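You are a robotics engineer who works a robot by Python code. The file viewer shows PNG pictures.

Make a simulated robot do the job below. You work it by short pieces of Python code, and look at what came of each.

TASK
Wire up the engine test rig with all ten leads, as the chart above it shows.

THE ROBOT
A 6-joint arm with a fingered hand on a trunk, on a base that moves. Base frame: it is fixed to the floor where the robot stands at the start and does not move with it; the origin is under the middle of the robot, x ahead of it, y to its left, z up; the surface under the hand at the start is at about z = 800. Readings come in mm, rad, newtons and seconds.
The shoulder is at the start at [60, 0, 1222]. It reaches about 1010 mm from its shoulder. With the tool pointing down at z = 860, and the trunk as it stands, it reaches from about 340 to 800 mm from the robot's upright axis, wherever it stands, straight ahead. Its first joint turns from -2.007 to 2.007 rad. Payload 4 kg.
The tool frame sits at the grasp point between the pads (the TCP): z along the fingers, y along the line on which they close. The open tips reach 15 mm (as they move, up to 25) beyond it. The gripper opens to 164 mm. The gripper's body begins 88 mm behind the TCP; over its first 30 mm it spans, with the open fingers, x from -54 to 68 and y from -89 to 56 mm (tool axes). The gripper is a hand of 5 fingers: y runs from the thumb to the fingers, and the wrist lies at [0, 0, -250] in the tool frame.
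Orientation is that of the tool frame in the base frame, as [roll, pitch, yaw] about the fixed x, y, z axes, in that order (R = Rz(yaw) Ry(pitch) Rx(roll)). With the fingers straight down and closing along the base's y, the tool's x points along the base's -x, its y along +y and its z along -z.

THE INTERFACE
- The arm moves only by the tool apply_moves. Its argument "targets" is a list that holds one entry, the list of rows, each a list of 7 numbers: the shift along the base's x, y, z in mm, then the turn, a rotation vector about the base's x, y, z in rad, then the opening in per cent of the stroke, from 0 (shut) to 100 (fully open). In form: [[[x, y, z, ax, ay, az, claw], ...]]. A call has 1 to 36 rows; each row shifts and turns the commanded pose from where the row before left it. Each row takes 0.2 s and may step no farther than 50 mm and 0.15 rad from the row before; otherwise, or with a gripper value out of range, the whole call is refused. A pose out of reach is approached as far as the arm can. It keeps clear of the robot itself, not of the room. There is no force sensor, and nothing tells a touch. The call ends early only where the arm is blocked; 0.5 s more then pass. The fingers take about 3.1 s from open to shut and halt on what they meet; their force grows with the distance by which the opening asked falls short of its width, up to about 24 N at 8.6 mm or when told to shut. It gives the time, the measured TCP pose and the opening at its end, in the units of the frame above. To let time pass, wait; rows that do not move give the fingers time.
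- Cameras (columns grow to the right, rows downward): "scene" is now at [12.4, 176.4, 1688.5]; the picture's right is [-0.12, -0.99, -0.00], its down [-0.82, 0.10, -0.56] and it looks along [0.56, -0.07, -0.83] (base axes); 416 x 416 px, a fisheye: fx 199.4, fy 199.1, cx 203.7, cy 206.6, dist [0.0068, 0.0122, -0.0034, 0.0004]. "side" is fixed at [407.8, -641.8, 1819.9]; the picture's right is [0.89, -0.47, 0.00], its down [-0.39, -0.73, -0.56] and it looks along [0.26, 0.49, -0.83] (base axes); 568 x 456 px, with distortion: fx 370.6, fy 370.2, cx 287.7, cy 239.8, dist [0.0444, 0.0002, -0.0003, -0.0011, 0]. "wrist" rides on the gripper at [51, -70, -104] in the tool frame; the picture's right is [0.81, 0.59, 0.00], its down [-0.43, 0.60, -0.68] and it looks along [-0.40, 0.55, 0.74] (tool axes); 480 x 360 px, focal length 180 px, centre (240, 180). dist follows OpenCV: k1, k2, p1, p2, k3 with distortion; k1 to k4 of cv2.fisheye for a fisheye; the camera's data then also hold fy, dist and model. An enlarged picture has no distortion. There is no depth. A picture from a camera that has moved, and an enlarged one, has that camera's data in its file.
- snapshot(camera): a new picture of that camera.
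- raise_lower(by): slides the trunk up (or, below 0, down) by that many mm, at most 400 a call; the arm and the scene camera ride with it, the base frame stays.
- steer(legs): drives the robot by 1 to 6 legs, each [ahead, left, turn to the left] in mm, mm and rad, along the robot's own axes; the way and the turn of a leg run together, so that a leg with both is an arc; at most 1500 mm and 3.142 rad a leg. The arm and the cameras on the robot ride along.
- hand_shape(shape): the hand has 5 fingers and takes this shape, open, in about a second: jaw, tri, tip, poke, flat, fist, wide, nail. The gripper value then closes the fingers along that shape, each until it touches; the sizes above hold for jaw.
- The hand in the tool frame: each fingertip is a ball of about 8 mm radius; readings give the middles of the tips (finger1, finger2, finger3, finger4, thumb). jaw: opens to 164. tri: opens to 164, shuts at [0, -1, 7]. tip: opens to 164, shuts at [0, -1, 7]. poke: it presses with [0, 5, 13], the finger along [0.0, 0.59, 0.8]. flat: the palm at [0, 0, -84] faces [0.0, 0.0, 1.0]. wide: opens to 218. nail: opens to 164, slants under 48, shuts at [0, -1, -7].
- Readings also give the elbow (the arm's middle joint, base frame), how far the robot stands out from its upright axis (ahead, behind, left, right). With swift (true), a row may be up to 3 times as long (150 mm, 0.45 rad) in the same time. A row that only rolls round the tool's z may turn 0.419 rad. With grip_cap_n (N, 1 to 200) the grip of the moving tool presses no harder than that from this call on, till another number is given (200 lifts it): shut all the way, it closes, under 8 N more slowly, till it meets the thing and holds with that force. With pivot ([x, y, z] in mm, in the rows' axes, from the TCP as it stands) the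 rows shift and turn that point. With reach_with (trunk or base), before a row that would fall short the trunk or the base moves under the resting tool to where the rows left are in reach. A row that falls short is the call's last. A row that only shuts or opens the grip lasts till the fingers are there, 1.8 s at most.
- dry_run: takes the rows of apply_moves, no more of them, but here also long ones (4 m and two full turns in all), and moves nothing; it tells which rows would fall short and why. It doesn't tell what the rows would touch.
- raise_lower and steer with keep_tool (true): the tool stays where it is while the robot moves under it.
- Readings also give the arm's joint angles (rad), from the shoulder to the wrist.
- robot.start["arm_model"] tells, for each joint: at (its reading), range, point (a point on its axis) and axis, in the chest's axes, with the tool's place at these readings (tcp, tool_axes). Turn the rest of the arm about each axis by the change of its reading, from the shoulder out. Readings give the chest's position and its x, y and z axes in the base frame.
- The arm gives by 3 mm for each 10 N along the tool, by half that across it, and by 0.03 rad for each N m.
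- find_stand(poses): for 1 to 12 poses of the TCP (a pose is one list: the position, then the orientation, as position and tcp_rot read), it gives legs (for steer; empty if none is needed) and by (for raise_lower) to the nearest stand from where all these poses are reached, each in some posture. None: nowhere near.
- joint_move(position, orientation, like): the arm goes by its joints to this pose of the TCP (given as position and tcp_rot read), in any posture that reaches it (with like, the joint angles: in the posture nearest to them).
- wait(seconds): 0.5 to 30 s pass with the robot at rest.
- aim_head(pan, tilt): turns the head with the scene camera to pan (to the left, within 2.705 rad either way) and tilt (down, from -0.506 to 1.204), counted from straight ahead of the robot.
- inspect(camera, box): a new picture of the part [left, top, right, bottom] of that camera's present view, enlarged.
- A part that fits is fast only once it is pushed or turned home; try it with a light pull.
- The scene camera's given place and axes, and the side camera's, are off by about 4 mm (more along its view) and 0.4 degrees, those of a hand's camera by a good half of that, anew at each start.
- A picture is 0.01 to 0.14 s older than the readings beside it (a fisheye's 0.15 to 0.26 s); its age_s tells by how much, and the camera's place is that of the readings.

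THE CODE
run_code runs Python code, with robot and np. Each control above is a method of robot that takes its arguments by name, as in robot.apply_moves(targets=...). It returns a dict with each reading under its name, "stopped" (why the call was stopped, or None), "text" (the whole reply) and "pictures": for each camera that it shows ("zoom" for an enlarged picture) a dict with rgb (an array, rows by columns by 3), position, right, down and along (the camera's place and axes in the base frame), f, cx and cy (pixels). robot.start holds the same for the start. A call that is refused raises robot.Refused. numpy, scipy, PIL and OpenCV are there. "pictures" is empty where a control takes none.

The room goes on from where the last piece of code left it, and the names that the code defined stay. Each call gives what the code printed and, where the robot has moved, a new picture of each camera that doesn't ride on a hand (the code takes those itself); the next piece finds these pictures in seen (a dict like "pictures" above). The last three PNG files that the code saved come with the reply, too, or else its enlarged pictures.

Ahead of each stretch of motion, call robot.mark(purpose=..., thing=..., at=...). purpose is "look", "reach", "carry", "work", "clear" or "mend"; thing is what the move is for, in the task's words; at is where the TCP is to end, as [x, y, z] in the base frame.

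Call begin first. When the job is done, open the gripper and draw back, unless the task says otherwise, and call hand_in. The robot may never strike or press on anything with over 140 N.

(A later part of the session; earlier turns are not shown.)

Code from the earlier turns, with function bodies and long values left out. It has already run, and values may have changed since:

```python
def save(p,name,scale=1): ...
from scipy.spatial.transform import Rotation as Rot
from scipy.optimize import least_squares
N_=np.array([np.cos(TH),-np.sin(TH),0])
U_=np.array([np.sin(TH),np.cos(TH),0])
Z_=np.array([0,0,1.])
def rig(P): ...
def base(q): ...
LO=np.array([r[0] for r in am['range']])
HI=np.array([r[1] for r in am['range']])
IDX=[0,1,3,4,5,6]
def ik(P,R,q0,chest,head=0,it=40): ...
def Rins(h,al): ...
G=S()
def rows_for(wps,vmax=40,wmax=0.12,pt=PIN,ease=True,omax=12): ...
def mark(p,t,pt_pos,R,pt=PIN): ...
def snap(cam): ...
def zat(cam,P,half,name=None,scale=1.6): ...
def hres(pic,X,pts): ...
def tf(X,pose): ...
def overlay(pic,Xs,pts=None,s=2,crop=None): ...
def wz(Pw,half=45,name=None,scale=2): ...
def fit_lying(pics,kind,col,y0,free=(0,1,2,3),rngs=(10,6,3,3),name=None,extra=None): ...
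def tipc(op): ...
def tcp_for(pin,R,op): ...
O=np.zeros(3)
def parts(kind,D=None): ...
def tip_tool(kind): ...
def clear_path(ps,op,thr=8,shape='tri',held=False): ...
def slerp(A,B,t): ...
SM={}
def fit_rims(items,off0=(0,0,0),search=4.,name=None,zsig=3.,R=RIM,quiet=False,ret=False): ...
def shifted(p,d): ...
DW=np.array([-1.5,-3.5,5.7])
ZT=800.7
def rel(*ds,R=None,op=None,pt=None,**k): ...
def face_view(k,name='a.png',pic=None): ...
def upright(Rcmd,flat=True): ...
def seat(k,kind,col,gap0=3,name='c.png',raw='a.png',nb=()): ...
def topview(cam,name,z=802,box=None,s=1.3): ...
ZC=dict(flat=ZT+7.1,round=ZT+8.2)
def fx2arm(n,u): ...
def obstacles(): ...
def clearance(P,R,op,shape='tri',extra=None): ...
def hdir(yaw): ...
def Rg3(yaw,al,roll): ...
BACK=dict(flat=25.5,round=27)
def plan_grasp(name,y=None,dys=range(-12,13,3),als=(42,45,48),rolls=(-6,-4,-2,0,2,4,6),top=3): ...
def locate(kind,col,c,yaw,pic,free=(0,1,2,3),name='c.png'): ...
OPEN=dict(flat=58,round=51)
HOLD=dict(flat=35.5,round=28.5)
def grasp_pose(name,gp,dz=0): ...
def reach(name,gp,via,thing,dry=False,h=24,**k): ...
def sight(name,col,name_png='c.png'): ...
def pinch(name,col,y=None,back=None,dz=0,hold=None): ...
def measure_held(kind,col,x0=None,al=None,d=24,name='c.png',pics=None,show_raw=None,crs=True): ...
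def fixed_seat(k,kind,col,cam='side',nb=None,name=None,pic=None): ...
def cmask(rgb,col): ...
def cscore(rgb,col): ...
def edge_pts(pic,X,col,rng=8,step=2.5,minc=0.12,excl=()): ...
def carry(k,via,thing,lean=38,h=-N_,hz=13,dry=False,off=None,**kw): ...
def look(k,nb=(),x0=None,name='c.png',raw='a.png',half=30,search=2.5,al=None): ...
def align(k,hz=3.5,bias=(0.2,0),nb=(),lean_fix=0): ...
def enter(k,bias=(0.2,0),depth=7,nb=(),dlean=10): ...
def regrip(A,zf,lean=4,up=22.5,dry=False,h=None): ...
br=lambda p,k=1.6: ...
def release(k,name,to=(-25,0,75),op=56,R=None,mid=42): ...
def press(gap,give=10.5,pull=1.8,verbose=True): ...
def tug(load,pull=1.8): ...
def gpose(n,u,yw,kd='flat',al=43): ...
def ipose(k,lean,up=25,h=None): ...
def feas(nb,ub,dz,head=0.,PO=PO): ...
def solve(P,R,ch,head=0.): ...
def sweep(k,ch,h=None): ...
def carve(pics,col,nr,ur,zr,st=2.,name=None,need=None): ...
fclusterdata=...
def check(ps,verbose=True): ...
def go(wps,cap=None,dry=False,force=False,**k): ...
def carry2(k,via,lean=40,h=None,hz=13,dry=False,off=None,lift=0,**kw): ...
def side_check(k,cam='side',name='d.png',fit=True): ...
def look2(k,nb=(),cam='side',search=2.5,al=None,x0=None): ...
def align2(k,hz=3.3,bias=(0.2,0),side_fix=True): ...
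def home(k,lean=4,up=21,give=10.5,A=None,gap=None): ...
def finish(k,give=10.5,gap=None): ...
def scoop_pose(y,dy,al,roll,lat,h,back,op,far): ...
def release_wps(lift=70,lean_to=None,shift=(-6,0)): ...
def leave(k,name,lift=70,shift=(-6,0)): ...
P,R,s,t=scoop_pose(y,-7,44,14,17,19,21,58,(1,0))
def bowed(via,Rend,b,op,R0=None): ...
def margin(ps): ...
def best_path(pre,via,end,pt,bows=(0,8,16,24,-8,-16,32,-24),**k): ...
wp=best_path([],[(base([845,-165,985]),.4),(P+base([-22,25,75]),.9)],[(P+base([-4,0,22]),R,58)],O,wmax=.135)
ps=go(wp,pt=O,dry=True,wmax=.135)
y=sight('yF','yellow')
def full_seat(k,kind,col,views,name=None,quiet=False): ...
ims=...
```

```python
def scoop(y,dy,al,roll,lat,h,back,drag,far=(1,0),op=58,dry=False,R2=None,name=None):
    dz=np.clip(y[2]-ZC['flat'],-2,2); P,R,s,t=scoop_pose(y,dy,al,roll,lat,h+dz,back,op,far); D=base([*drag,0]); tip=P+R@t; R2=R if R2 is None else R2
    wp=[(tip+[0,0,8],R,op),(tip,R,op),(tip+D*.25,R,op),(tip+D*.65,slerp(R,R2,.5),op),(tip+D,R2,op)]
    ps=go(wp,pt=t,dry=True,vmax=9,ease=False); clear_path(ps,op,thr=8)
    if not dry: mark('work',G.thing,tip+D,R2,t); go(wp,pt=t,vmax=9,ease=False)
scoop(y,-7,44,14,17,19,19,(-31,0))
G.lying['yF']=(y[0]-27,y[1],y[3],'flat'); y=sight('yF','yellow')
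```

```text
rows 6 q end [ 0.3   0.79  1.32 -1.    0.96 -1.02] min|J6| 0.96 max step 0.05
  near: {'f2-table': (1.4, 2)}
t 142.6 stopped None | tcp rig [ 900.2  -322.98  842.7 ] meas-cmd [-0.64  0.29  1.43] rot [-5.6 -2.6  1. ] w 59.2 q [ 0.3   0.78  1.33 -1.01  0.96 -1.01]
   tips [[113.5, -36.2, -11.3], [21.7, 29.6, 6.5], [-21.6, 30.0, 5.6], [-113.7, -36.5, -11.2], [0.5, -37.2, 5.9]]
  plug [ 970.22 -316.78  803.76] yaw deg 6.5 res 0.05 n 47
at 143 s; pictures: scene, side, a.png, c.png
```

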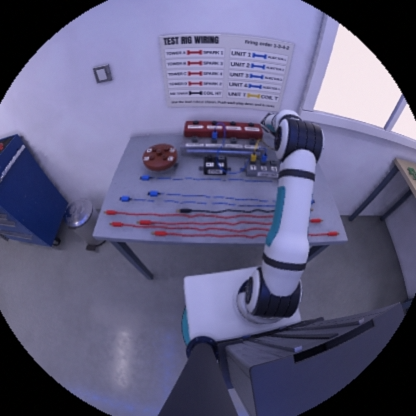

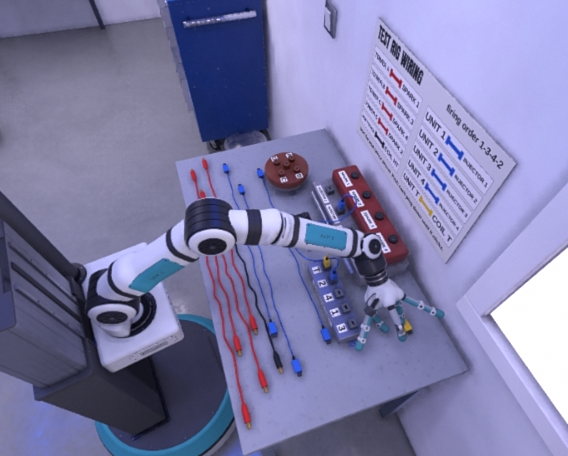

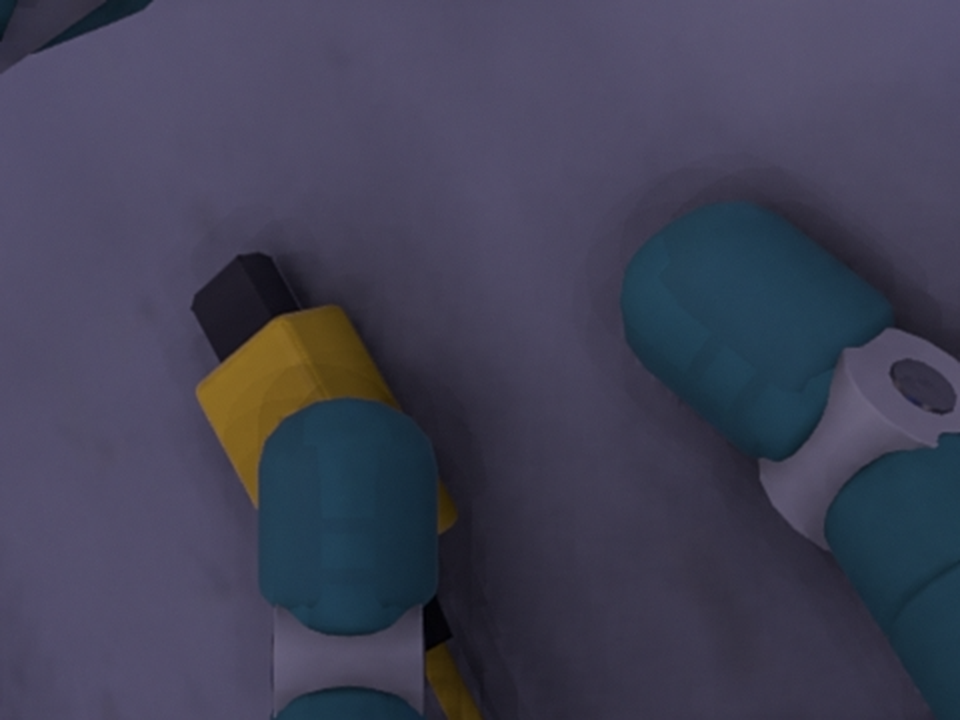

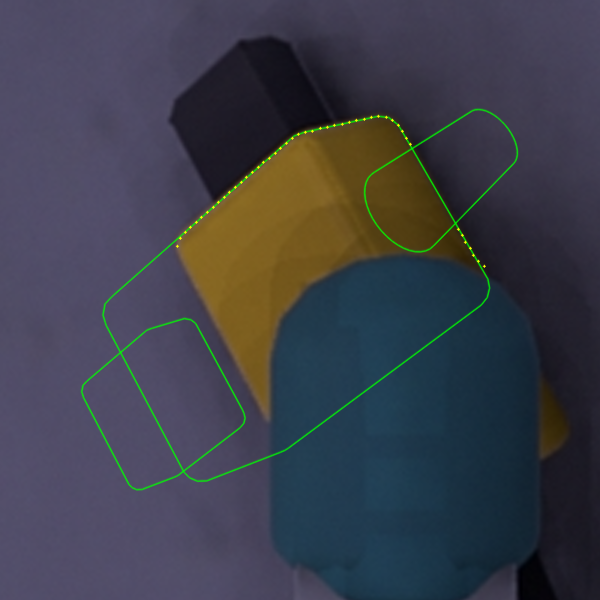

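```python
pic=wz(base([943,-312,808]),45)
y=fit_lying([pic],'flat','yellow',[944.7,-328.65,808.5,np.radians(-83.9)],rngs=(20,12,6,3,3),name='c.png')
print('tips cmd',[rig(G.cP+G.R@t)-[0,0,y[2]-7.1] for t in G.tips[1:3]])
zat('side',base([930,-312,810]),16,'a.png');
```

```text
plug [ 946.15 -328.41  806.67] yaw deg -83.9 res 0.12 n 77
tips cmd [array([ 886.36, -307.33,   11.28]), array([ 928.27, -306.99,   22.19])]
at 143 s; pictures: c.png, a.png
```

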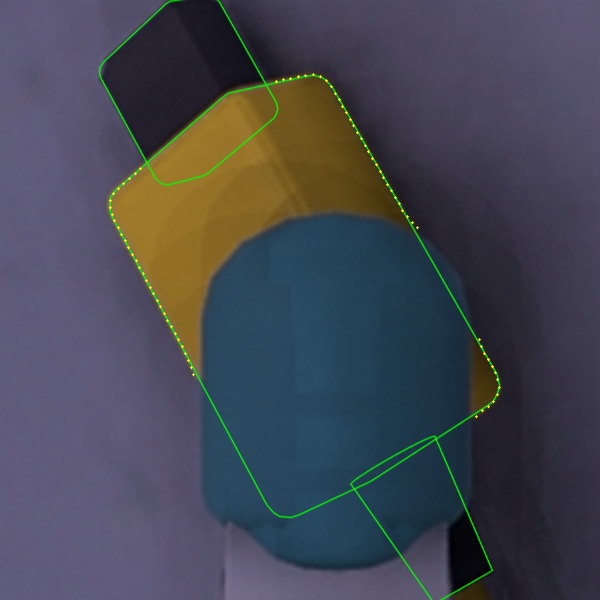

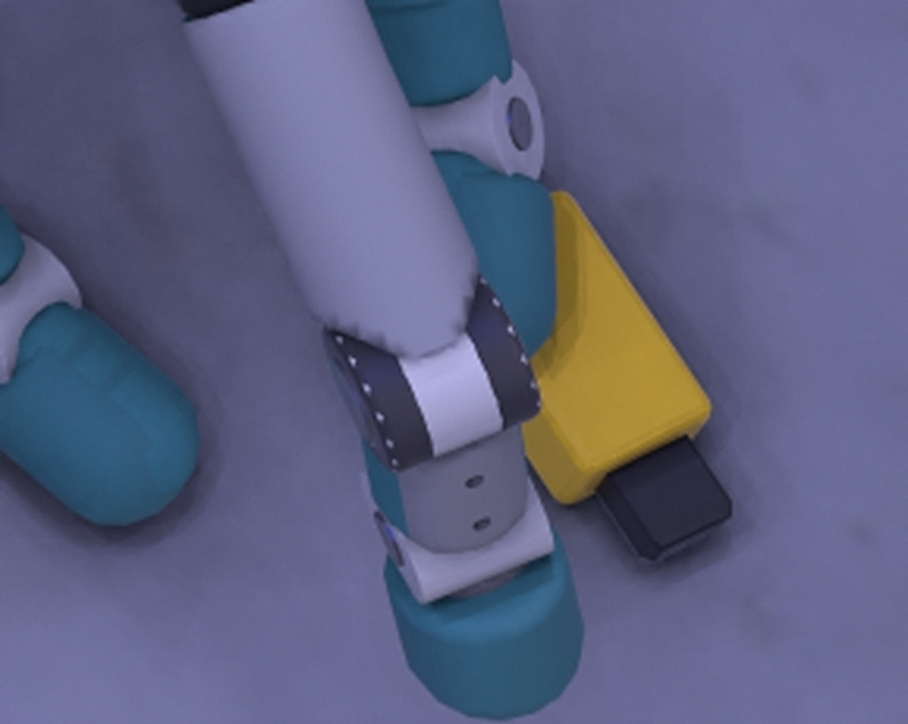

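```python
def scoop2(y,dy,al,roll,lat,h,back,drag,far=(1,0),op=90,dry=False,pre=(),zt=None,R2=None):
    dz=(np.clip(y[2]-ZC['flat'],-2,2) if zt is None else zt-ZT); P,R,s,t=scoop_pose(y,dy,al,roll,lat,h+dz,back,op,far); D=base([*drag,0]); tip=P+R@t; R2=R if R2 is None else R2
    wp=list(pre)+[(tip+[0,0,11]-s*1.5,R,op),(tip+[0,0,2],R,op),(tip+D*.06,R,op),(tip+D*.35,R,op),(tip+D*.7,slerp(R,R2,.5),op),(tip+D,R2,op)]
    ps=go(wp,pt=t,dry=True,vmax=11,ease=False); clear_path(ps[2:],op,thr=9)
    if not dry: mark('mend' if pre else 'work',G.thing,tip+D,R2,t); go(wp,pt=t,vmax=11,ease=False)
    return tip,R,t
tip,R,t=scoop2(y,-8,44,7,20,15.5,19,(-32,0),dry=True)
pre=[(tip+base([-22,0,13]),slerp(G.cR,R,.6),80)]
print(rig(G.cP+G.cR@t),rig(tip))
tip,R,t=scoop2(y,-8,44,7,20,15.5,19,(-32,0),dry=True,pre=pre)
```

```text
rows 7 q end [ 0.31  0.84  1.21 -0.92  1.08 -1.19] min|J6| 1.03 max step 0.13
  near: {'f2-table': (-1.2, 4), 'f3-table': (6.4, 4)}
[ 940.12 -299.16  814.16] [ 964.01 -307.38  815.07]
  rows 8 q end [ 0.31  0.84  1.21 -0.92  1.08 -1.19] min|J6| 1.01 max step 0.09
  near: {'f2-table': (-1.2, 5), 'f3-table': (6.4, 5), 'f4-wall': (8.9, 2)}
at 143 s; pictures: none, as the robot has not moved
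```

```python
tip,R,t=scoop2(y,-8,44,7,20,15.8,19,(-32,0),pre=pre)
G.lying['yF']=(y[0]-29,y[1],y[3],'flat'); y=sight('yF','yellow'); zat('side',base([915,-312,810]),16,'b.png');
```

```text
rows 8 q end [ 0.31  0.84  1.21 -0.92  1.08 -1.19] min|J6| 1.01 max step 0.09
  near: {'f2-table': (-0.9, 5), 'f3-table': (6.7, 5), 'f4-wall': (9.0, 2)}
t 144.8 stopped None | tcp rig [ 895.04 -329.45  847.7 ] meas-cmd [-0.9   1.51  0.69] rot [-2.7 -0.7  0.6] w 89.8 q [ 0.31  0.83  1.23 -0.93  1.08 -1.18]
   tips [[113.5, -36.2, -11.3], [31.2, 43.3, 5.7], [-31.1, 43.5, 5.2], [-113.7, -36.5, -11.2], [0.3, -53.0, 5.7]]
  plug [ 915.18 -333.3   808.67] yaw deg -85.0 res 0.07 n 140
at 145 s; pictures: scene, side, a.png, c.png, b.png
```

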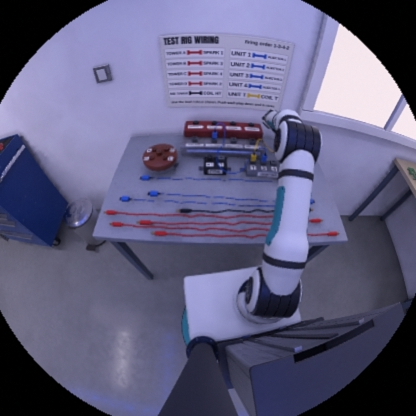

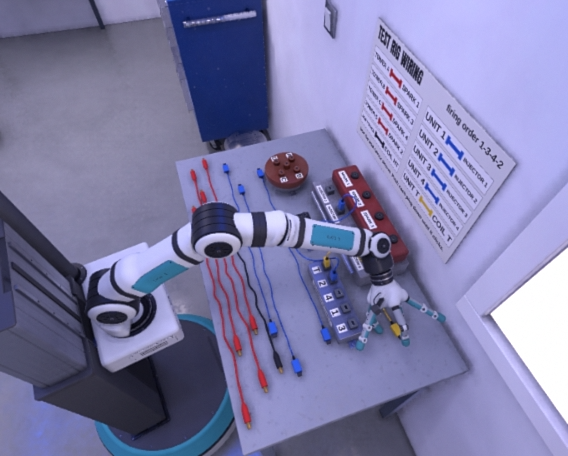

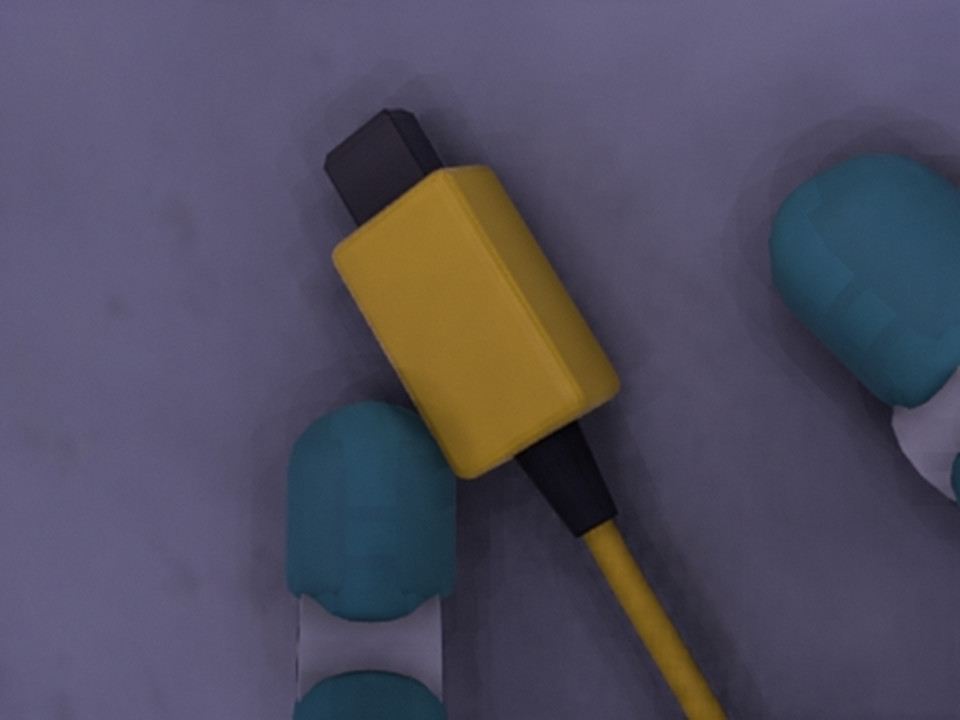

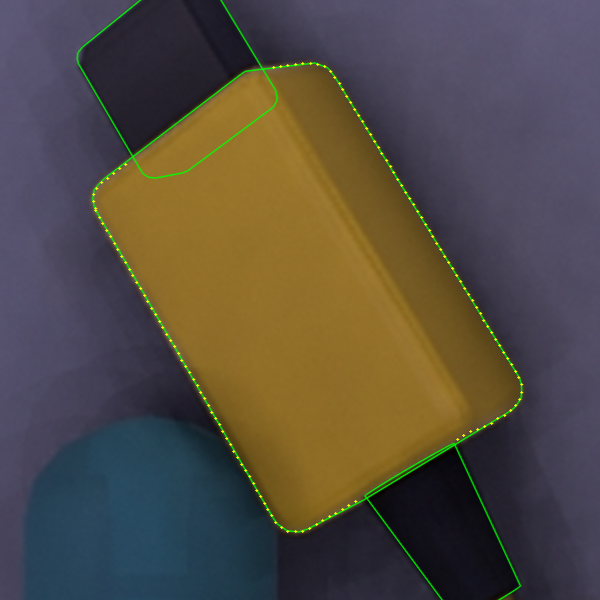

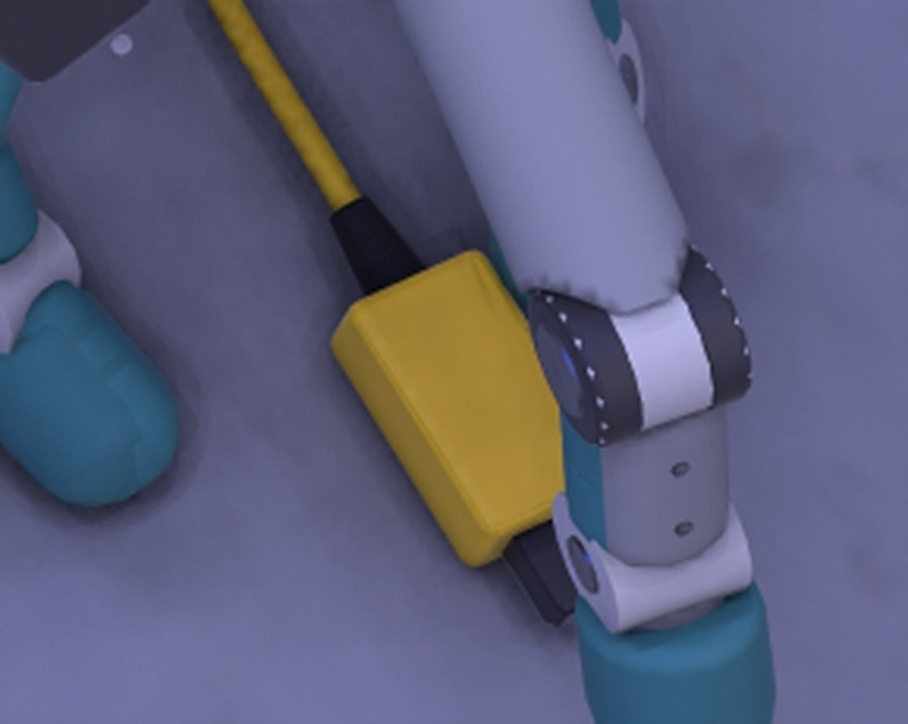

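```python
def pinch2(name,col,y=None,gp=None,back=None,zt=None,hold=None,low=False,op0=None):
    y=G.y if y is None else y; kd=G.lying[name][3]; gp=G.gp if gp is None else gp; a0=hdir(y[3]); R=Rg3(y[3]+np.radians(gp[0]),gp[1],gp[2]); G.target=name
    zt=np.clip(y[2]-(ZC[kd]-ZT)-.7,ZT-2,ZT+1) if zt is None else zt; back=back or BACK[kd]; pin=base([y[0],y[1],zt+(7.0 if kd=='flat' else 7.6)])-back*a0; op=OPEN[kd]; h=hold or HOLD[kd]
    if low:
        p0=G.cP+G.cR@tipc(G.open); o1=(G.open+op)/2; R1=slerp(G.cR,R,.55)
        wp=[(tcp_for(p0*.4+pin*.6+[0,0,1],R1,o1),R1,o1)]
    else: wp=[(tcp_for(pin+[0,0,9],R,op),R,op)]
    wp+=[(tcp_for(pin+[0,0,1],R,op),R,op),(tcp_for(pin,R,op-6.5),R,op-6.5),(tcp_for(pin,R,op-12.5),R,op-14),(tcp_for(pin,R,op-15),R,h+3.6),(tcp_for(pin,R,op-15),R,h)]
    clear_path([(w[0],w[1]) for w in wp[1:2]],op,thr=3)
    mark('reach',G.thing,wp[-1][0],R,O); go(wp,pt=O,vmax=10,omax=7.5,ease=False); G.kind,G.col=kd,col; G.lying.pop(name)
    return measure_held(kd,col,al=gp[1]+2,d=back,show_raw='a.png')
G.lying['yF']=(y[0],y[1],y[3],'flat'); gp=plan_grasp('yF')
pose=pinch2('yF','yellow',gp=gp,low=True,zt=800.3)
```

```text
5.9 (0, 42, 0, {})
   5.8 (0, 45, 0, {})
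   5.6 (-3, 42, 0, {})
  near: {'f3-table': (-0.4, 0), 'f2-table': (-0.4, 0)}
t 147.5 stopped None | tcp rig [ 912.99 -318.66  830.7 ] meas-cmd [-0.9  -0.03  0.98] rot [-2.1  2.8 -3.5] w 28.3 q [ 0.28  0.91  1.14 -0.95  1.11 -1.32]
   tips [[111.5, -35.8, -9.1], [18.1, 18.6, 6.1], [-18.8, 19.0, 6.1], [-109.7, -35.9, -9.5], [-0.2, -24.4, 5.1]]
  held: face [ 1.41  4.93 26.7 ] alpha,lean,roll [41.35  1.4  -1.06] | pinch behind face 24.7 off axis [-1.1  -3.22 -0.  ] (np.float64(0.16), 243)
at 148 s; pictures: scene, side, a.png, c.png
```

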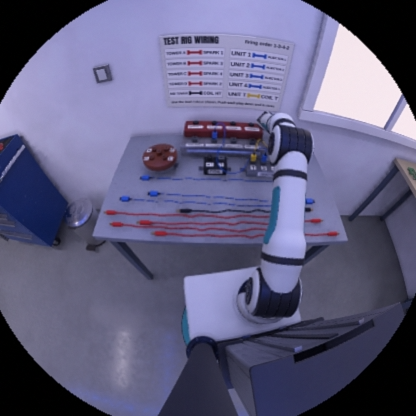

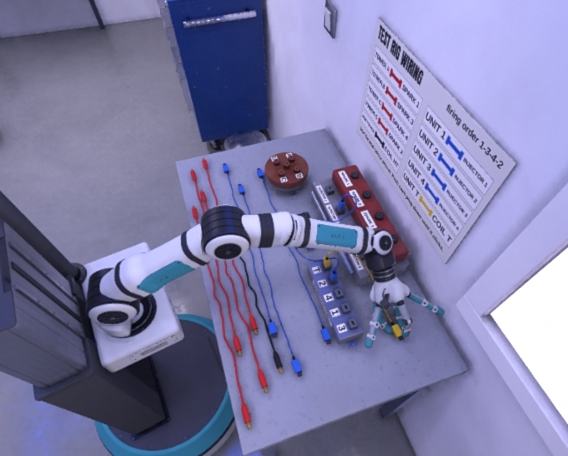

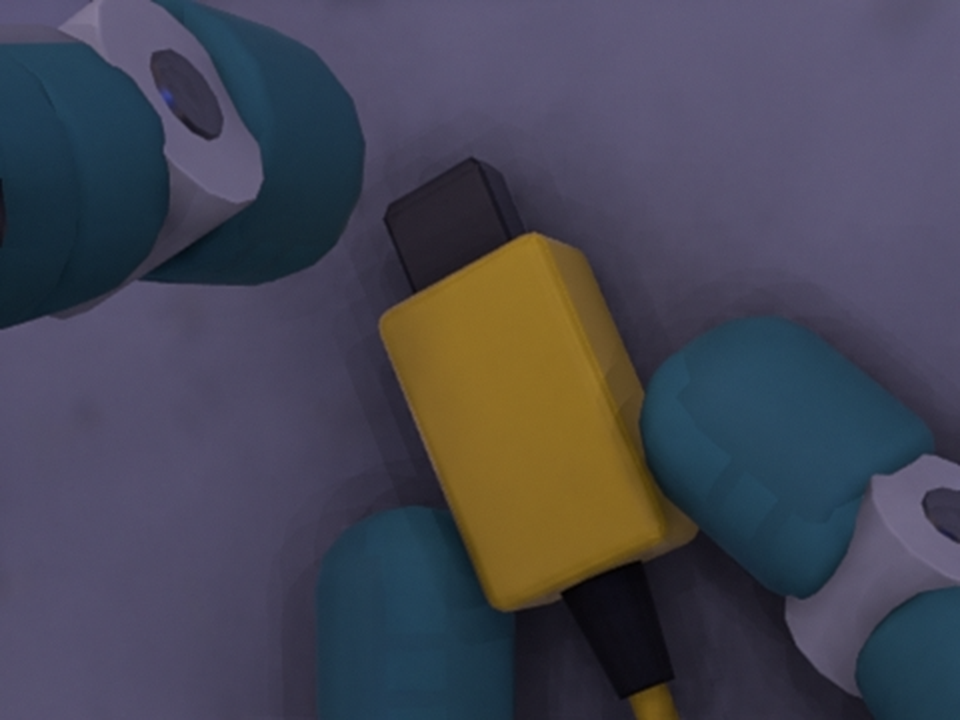

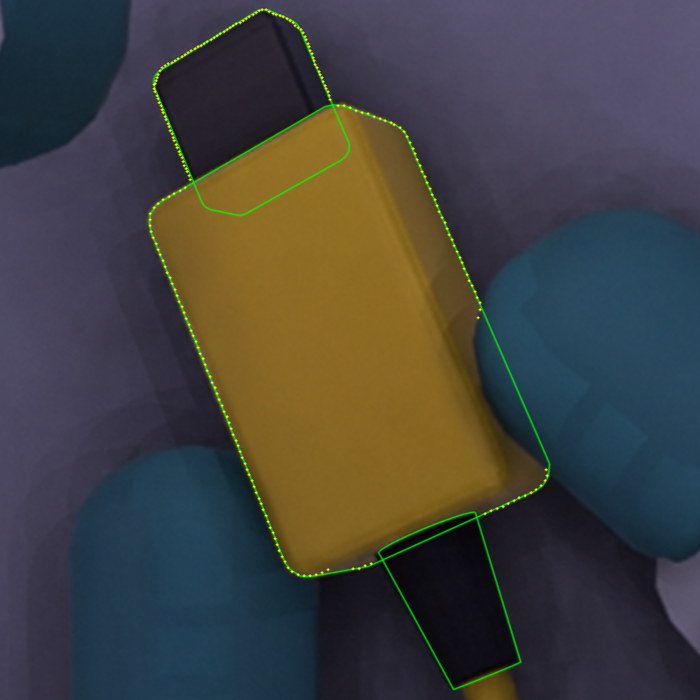

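```python
zat('scene',base([810,40,870]),36,'a.png',1.8); zat('side',base([810,40,870]),55,'b.png',1.8);
sd=[shifted(zat('side',base([810,70,870]),42),DW)]; sc=[shifted(zat('scene',base([810,70,870]),33),DW)]
pts=carve([sd,sc],'blue',(700,930),(0,150),(802,970))
for n in range(700,930,12):
    s=pts[(pts[:,0]>=n)&(pts[:,0]<n+4)]
    if len(s):
        L=fclusterdata(s,6,'distance') if len(s)>1 else np.array([1])
        print(n,[np.round(s[L==l].mean(0)[[1,2]]).tolist() for l in set(L)])
```

```text
700 [[4.0, 866.0]]
712 [[37.0, 807.0]]
724 [[3.0, 802.0], [16.0, 838.0]]
736 [[5.0, 824.0]]
772 [[72.0, 922.0], [68.0, 930.0]]
832 [[60.0, 884.0], [64.0, 878.0]]
844 [[69.0, 865.0], [56.0, 890.0]]
856 [[69.0, 858.0]]
868 [[71.0, 848.0]]
880 [[48.0, 949.0], [85.0, 824.0], [51.0, 869.0], [64.0, 849.0], [68.0, 842.0]]
892 [[88.0, 814.0], [48.0, 879.0], [81.0, 914.0], [48.0, 946.0]]
904 [[93.0, 806.0], [69.0, 967.0], [45.0, 890.0], [89.0, 898.0], [88.0, 927.0]]
916 [[44.0, 905.0], [90.0, 890.0], [80.0, 951.0]]
928 [[99.0, 874.0], [43.0, 920.0], [77.0, 948.0]]
at 148 s; pictures: a.png, b.png
```

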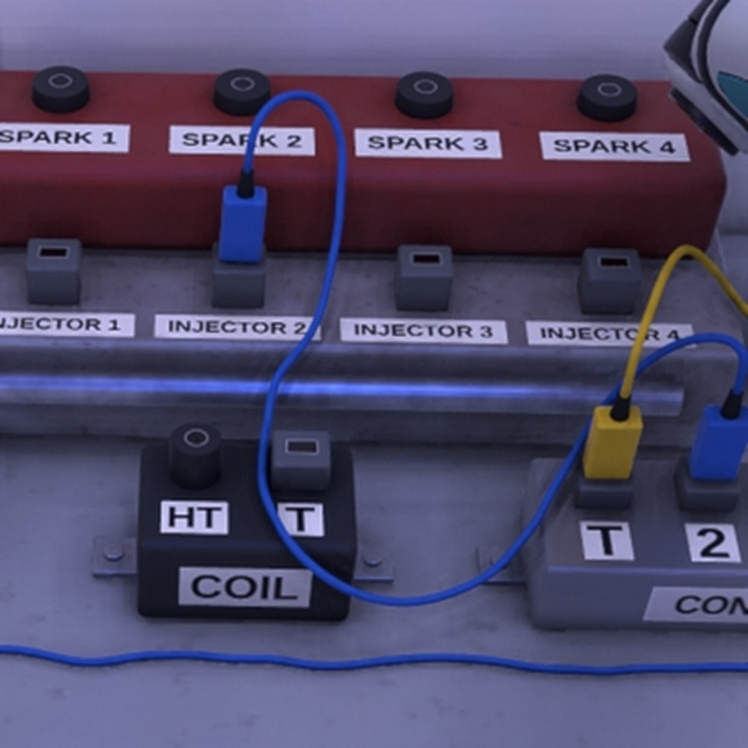

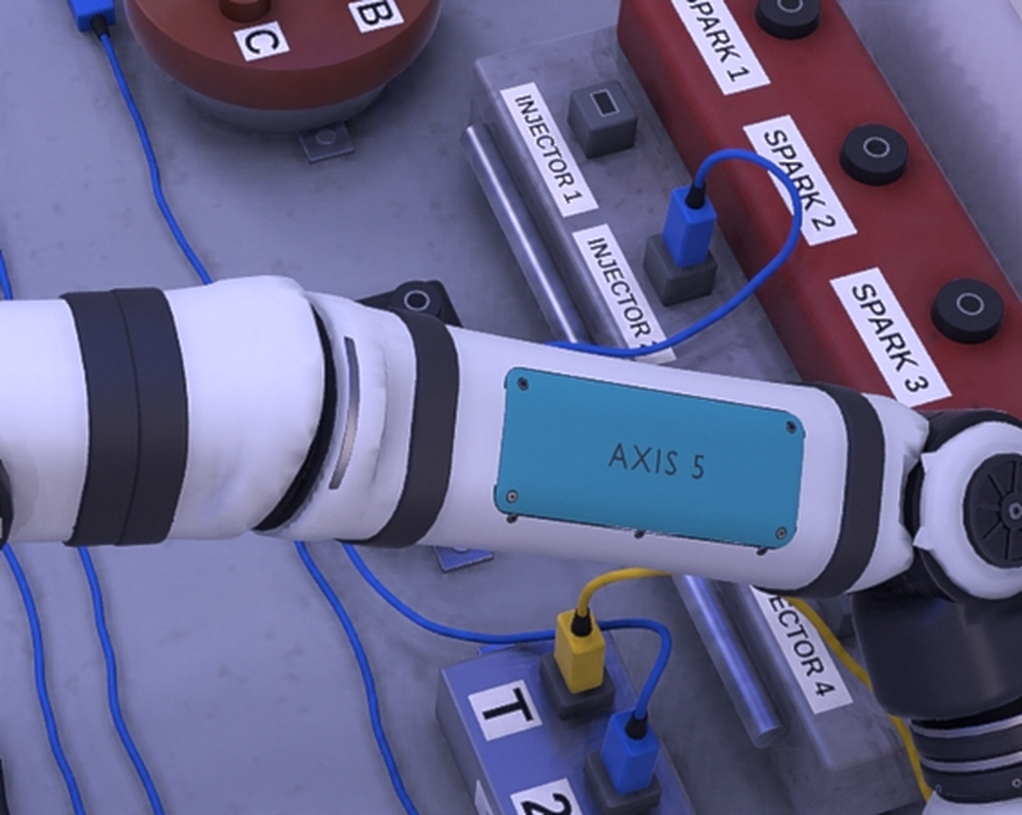

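```python
def carry3(k,via,lean=38,h=None,hz=13,dry=False,off=None,lift=20,bows=(0,8,16,24,-8,-16),**kw):
    h=-N_ if h is None else h; kd=G.kind; tt=tip_tool(kd); Ri=Rins(h,lean); off=np.array(DW if off is None else off,float); G.off=off.copy(); G.h=h
    if kd=='flat':
        x=Ri@G.held[1][:,0]; Ri=Rot.from_rotvec(np.cross(x,U_*np.sign(x@U_))).as_matrix()@Ri
    t0=G.cP+G.cR@tt; tg=base(SM[k]+off+[0,0,hz]); op=G.open; G.target=None
    pre=[(t0+[0,0,lift],slerp(G.cR,Ri,.02),op)] if lift else []
    wp=best_path(pre,[(base(p),s) for p,s in via],[(tg+[0,0,7],Ri,op),(tg,Ri,op)],tt,bows=bows,**kw)
    ps=go(wp,pt=tt,dry=True,**kw); clear_path(ps[1:],op,held=True)
    if dry: return ps
    mark('carry',G.thing,base(SM[k]+off),Ri,tt); go(wp,pt=tt,**kw)
G.thing='yellow lead into COIL T'
via=[((885,-280,915),.25),((850,-160,1000),.55),((825,-40,1005),.8),((800,45,935),.97)]
ps=carry3('CT',via,off=(-3,-4.5,7),dry=True); print(G.qs[::2])
```

```text
bow 0 margin 0.17 min|J6| 0.36 step 0.24
  rows 21 q end [-0.13  0.06  2.14 -0.61  0.36  0.8 ] min|J6| 0.36 max step 0.24
  near: {}
[[ 0.29  0.89  1.13 -0.91  1.12 -1.34]
 [ 0.29  0.8   1.11 -0.76  1.18 -1.3 ]
 [ 0.28  0.68  1.16 -0.62  1.21 -1.18]
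 [ 0.27  0.57  1.2  -0.48  1.24 -1.06]
 [ 0.25  0.46  1.25 -0.36  1.25 -0.9 ]
 [ 0.22  0.35  1.36 -0.26  1.19 -0.71]
 [ 0.17  0.24  1.5  -0.19  1.08 -0.5 ]
 [ 0.1   0.13  1.65 -0.16  0.94 -0.25]
 [-0.    0.04  1.85 -0.21  0.74  0.09]
 [-0.11  0.02  2.07 -0.43  0.47  0.56]
 [-0.13  0.06  2.14 -0.61  0.36  0.8 ]]
at 148 s; pictures: none, as the robot has not moved
```

```python
carry3('CT',via,off=(-3,-4.5,7))
look2('CT',nb=('HT',),search=5,al=46); save(snap('wrist'),'b.png',2)
```

```text
bow 0 margin 0.17 min|J6| 0.36 step 0.24
  rows 21 q end [-0.13  0.06  2.14 -0.61  0.36  0.8 ] min|J6| 0.36 max step 0.24
  near: {}
  rows 21 q end [-0.13  0.06  2.14 -0.61  0.36  0.8 ] min|J6| 0.36 max step 0.24
t 153.7 stopped None | tcp rig [770.93  60.18 911.1 ] meas-cmd [0.14 0.28 2.59] rot [-2.4  7.9  1.7] w 36.6 q [-0.13  0.06  2.13 -0.58  0.37  0.77]
   tips [[113.2, -36.1, -11.3], [14.5, 21.4, 6.4], [-15.8, 20.8, 5.9], [-112.5, -35.9, -10.9], [-1.0, -27.0, 7.8]]
  held: face [ 1.23  2.96 23.53] alpha,lean,roll [44.88  1.04 -1.12] | pinch behind face 25.1 off axis [-1.44  0.56  0.  ] (np.float64(0.19), 221)
  rims: shift [-2.4  -6.4   5.79] res 1.94 [('CT', 35), ('HT', 40)]
  own rim [-1.03  0.01 -0.  ] tip - hole [-3.97  1.72 15.43] tilt n,u deg [-7.32 -0.44] width axis [-0.    1.   -0.01]
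  fixed rim [ 0.07 -0.98  0.  ] hole correction [-0.08  0.03  0.04] n 27
  => tip - hole [-3.89  1.69 15.38]
at 154 s; pictures: scene, side, d.png, a.png, b.png
```

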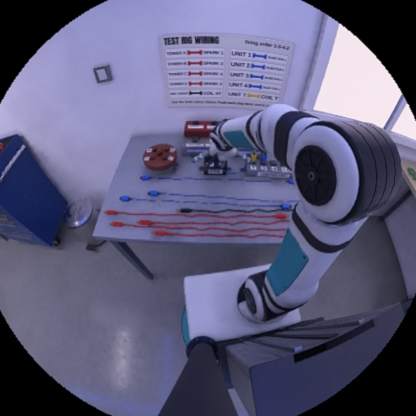

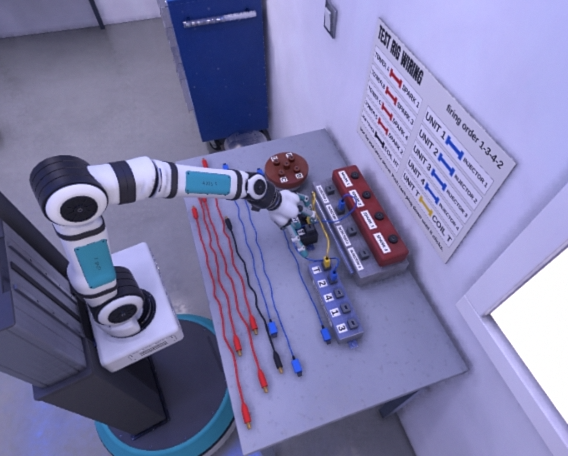

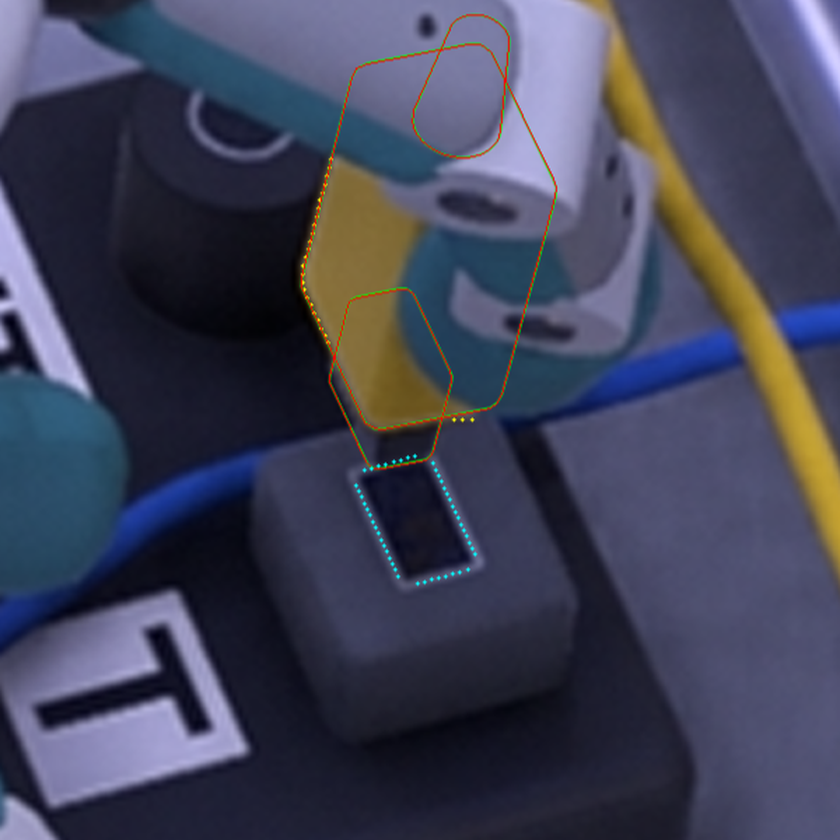

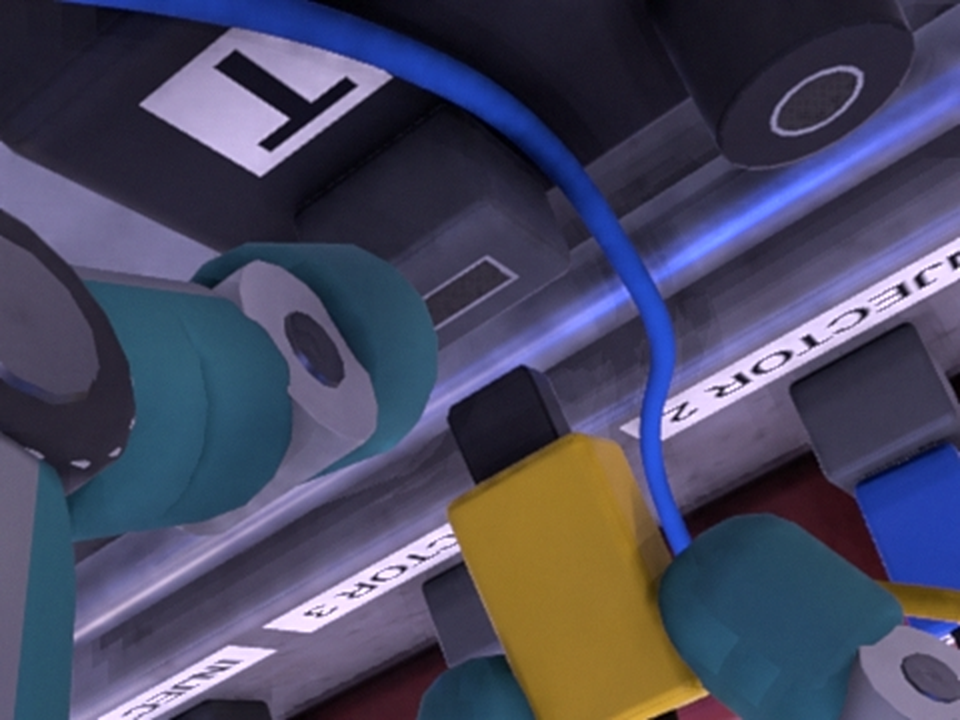

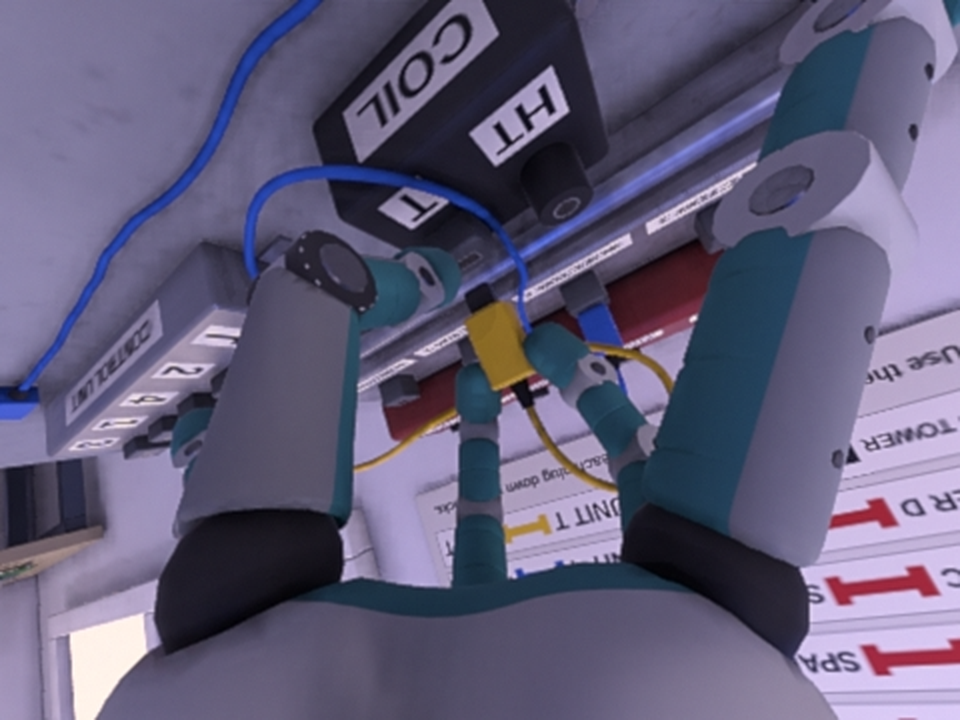

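```python
align2('CT',hz=3.5,bias=(0.1,0)); look2('CT')
```

```text
t 154.8 stopped None | tcp rig [775.72  60.62 899.1 ] meas-cmd [0.94 2.42 2.47] rot [-2.5  5.9  4.8] w 34.9 q [-0.12  0.09  2.14 -0.61  0.34  0.8 ]
   tips [[113.2, -36.1, -11.3], [16.0, 21.8, 6.7], [-15.3, 21.0, 7.1], [-112.5, -35.9, -10.9], [-1.0, -27.0, 7.8]]
  held: face [ 1.53  3.46 24.7 ] alpha,lean,roll [47.33  2.31 -0.34] | pinch behind face 25.3 off axis [-0.15 -0.93 -0.  ] (np.float64(0.21), 221)
  rims: shift [-0.84 -5.88  4.84] res 0.16 [('CT', 43)]
  own rim [0. 0. 0.] tip - hole [-1.85  0.07  3.96] tilt n,u deg [-9.64  0.85] width axis [0.01 1.   0.01]
  fixed rim [-0.06 -0.88  0.  ] hole correction [-2.54  0.98  1.31] n 23
  => tip - hole [ 0.69 -0.91  2.66]
at 155 s; pictures: scene, side, b.png, d.png, a.png
```

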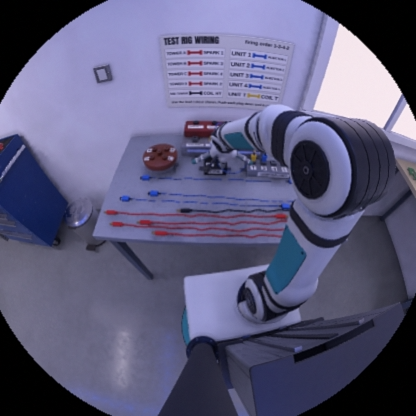

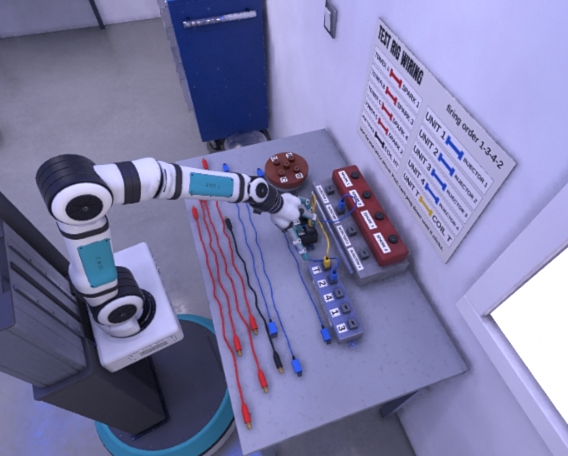

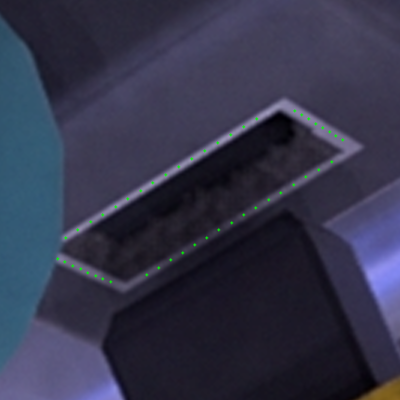

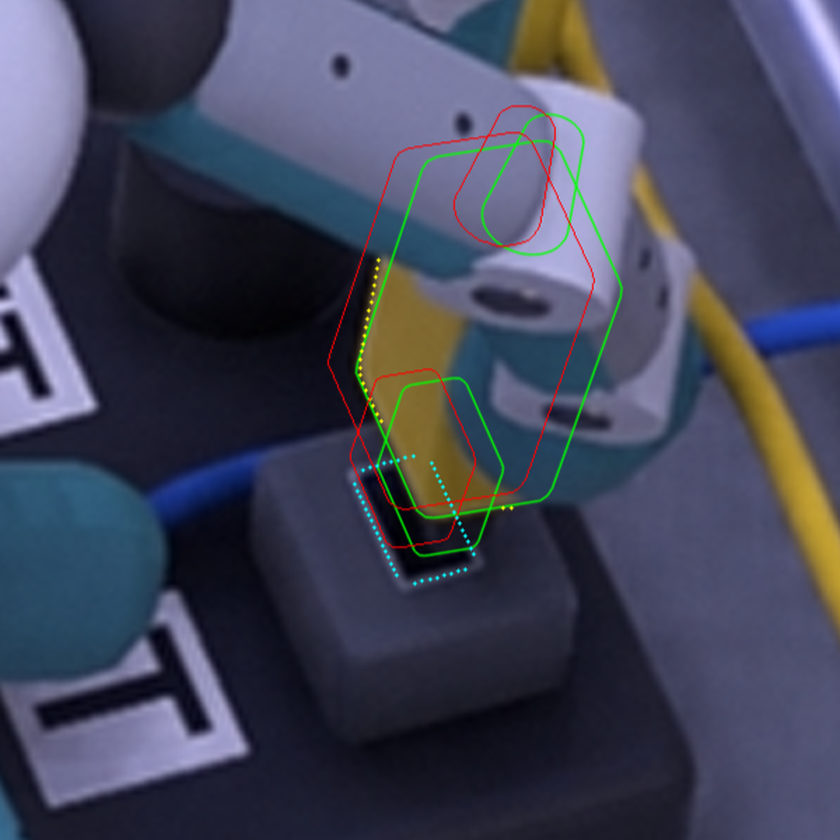

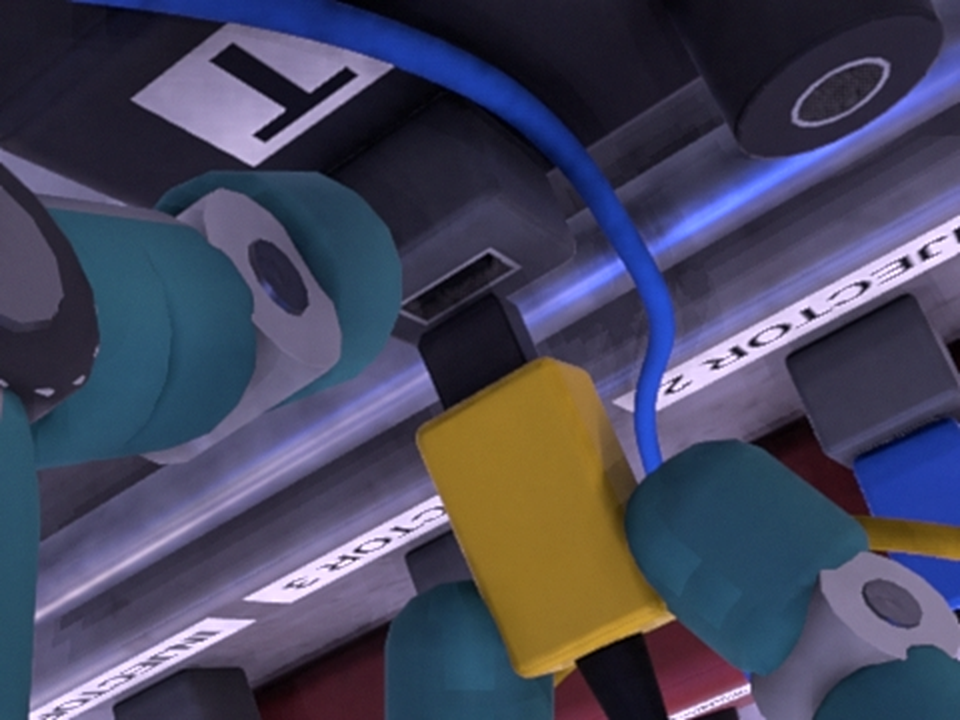

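```python
enter('CT',bias=(0.1,0),depth=5.5,dlean=8)
```

```text
t 156.3 stopped None | tcp rig [766.91  59.35 893.6 ] meas-cmd [0.2  0.08 3.48] rot [ 0.4 -0.7  1.5] w 35.4 q [-0.11  0.11  2.07 -0.35  0.48  0.52]
   tips [[113.2, -36.1, -11.3], [14.7, 21.3, 7.3], [-14.5, 21.0, 6.5], [-112.5, -35.9, -10.9], [-1.0, -27.0, 7.8]]
  held: face [ 1.7  10.17 27.29] alpha,lean,roll [29.65  3.46  0.68] | pinch behind face 23.2 off axis [-0.21 -0.54  0.  ] (np.float64(0.34), 178)
  tip - hole about [-0.86  0.47 -1.62] tilt [0.4  1.28]
at 156 s; pictures: scene, side, c.png, a.png
```

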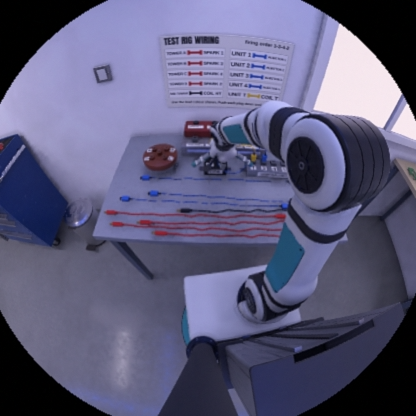

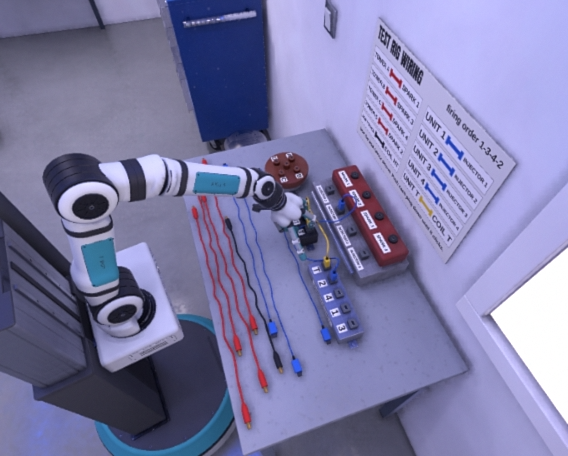

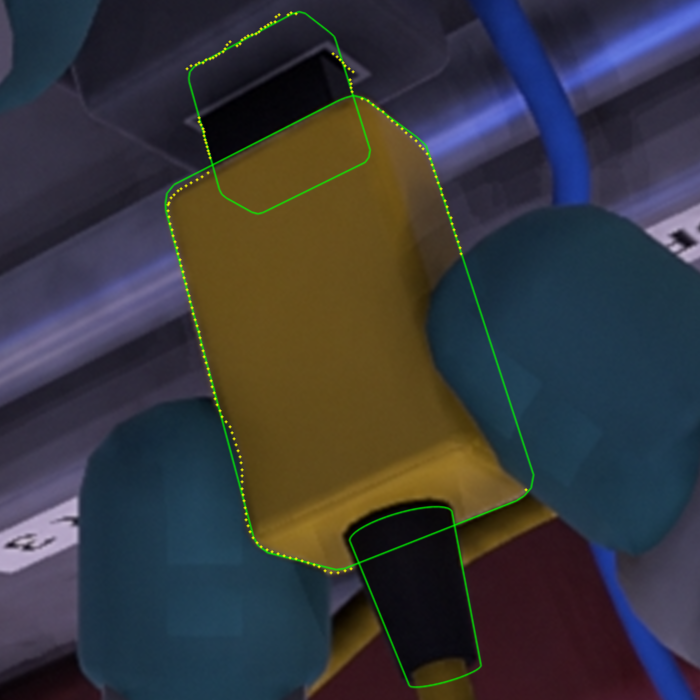

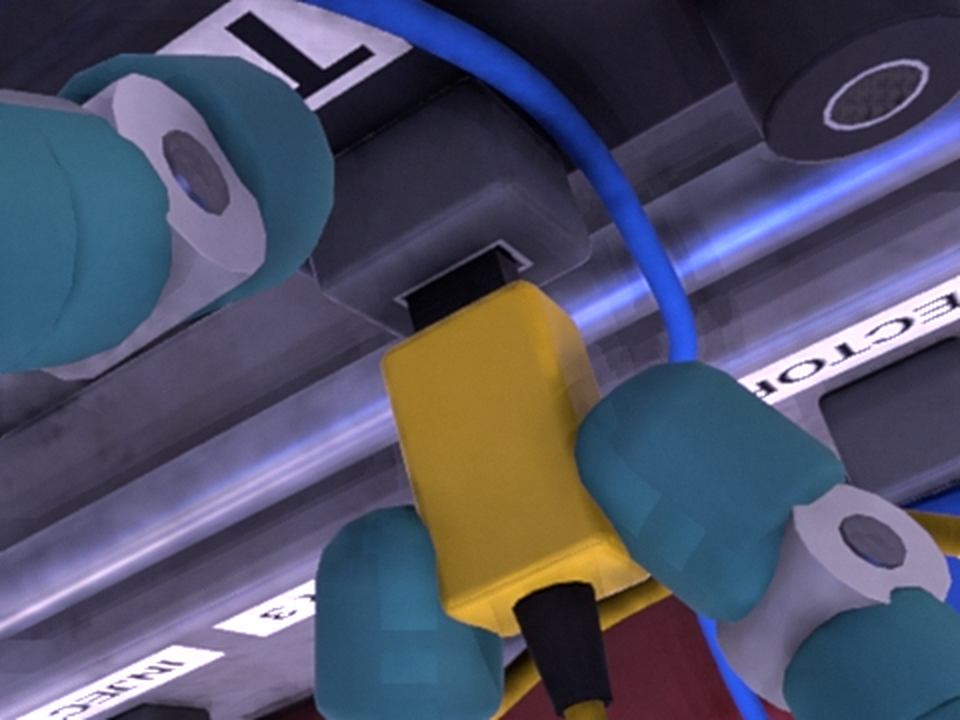

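```python
def finish(k,give=9.5,gap=None,pull=3.2):
    load=press(G.gap if gap is None else gap,give)-G.mc0; c=base(G.hole+[0,0,6]); A2=wz(c+[0,0,-load],34); tug(load,pull); A3=wz(c,34)
    save(np.hstack([br(G.A1),br(A2),br(A3)]),'a.png',1.3)
G.mc0=2.0
home('CT',gap=6.5); finish('CT',give=9)
```

```text
gap 6.5
  rows 9 q end [-0.04  0.4   1.58 -0.01  1.1   0.2 ] min|J6| 0.49 max step 0.18
  near: {}
  near: {}
  near: {}
  near: {}
  near: {}
t 161.3 stopped None | tcp rig [789.57  59.44 901.4 ] meas-cmd [-1.05 -0.66  1.1 ] rot [-6.   4.2  4.9] w 4.4 q [-0.04  0.4   1.58 -0.02  1.1   0.2 ]
   tips [[109.4, -35.9, -7.8], [6.3, 8.2, 6.0], [-7.3, 7.6, 6.7], [-112.0, -36.4, -10.5], [-0.4, -9.8, 6.2]]
t 162.4 stopped None | tcp rig [790.06  59.52 885.7 ] meas-cmd [-0.56 -0.58  0.9 ] rot [-4.   3.2  1.9] w 4.1 q [-0.04  0.41  1.59 -0.02  1.07  0.2 ]
   tips [[113.4, -35.8, -11.7], [6.3, 8.2, 6.0], [-7.3, 7.6, 6.7], [-113.4, -37.5, -10.9], [-0.4, -9.8, 6.2]]
  went down 15.7, give 0.9
t 163.0 stopped None | tcp rig [790.53  60.4  888.4 ] meas-cmd [-0.09  0.3   1.5 ] rot [-7.   5.2  3.9] w 4.1 q [-0.04  0.41  1.59 -0.02  1.07  0.2 ]
   tips [[113.4, -35.8, -11.7], [6.3, 8.2, 6.0], [-7.3, 7.6, 6.7], [-113.4, -37.5, -10.9], [-0.4, -9.8, 6.2]]
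  came up 2.7
at 163 s; pictures: scene, side, a.png
```

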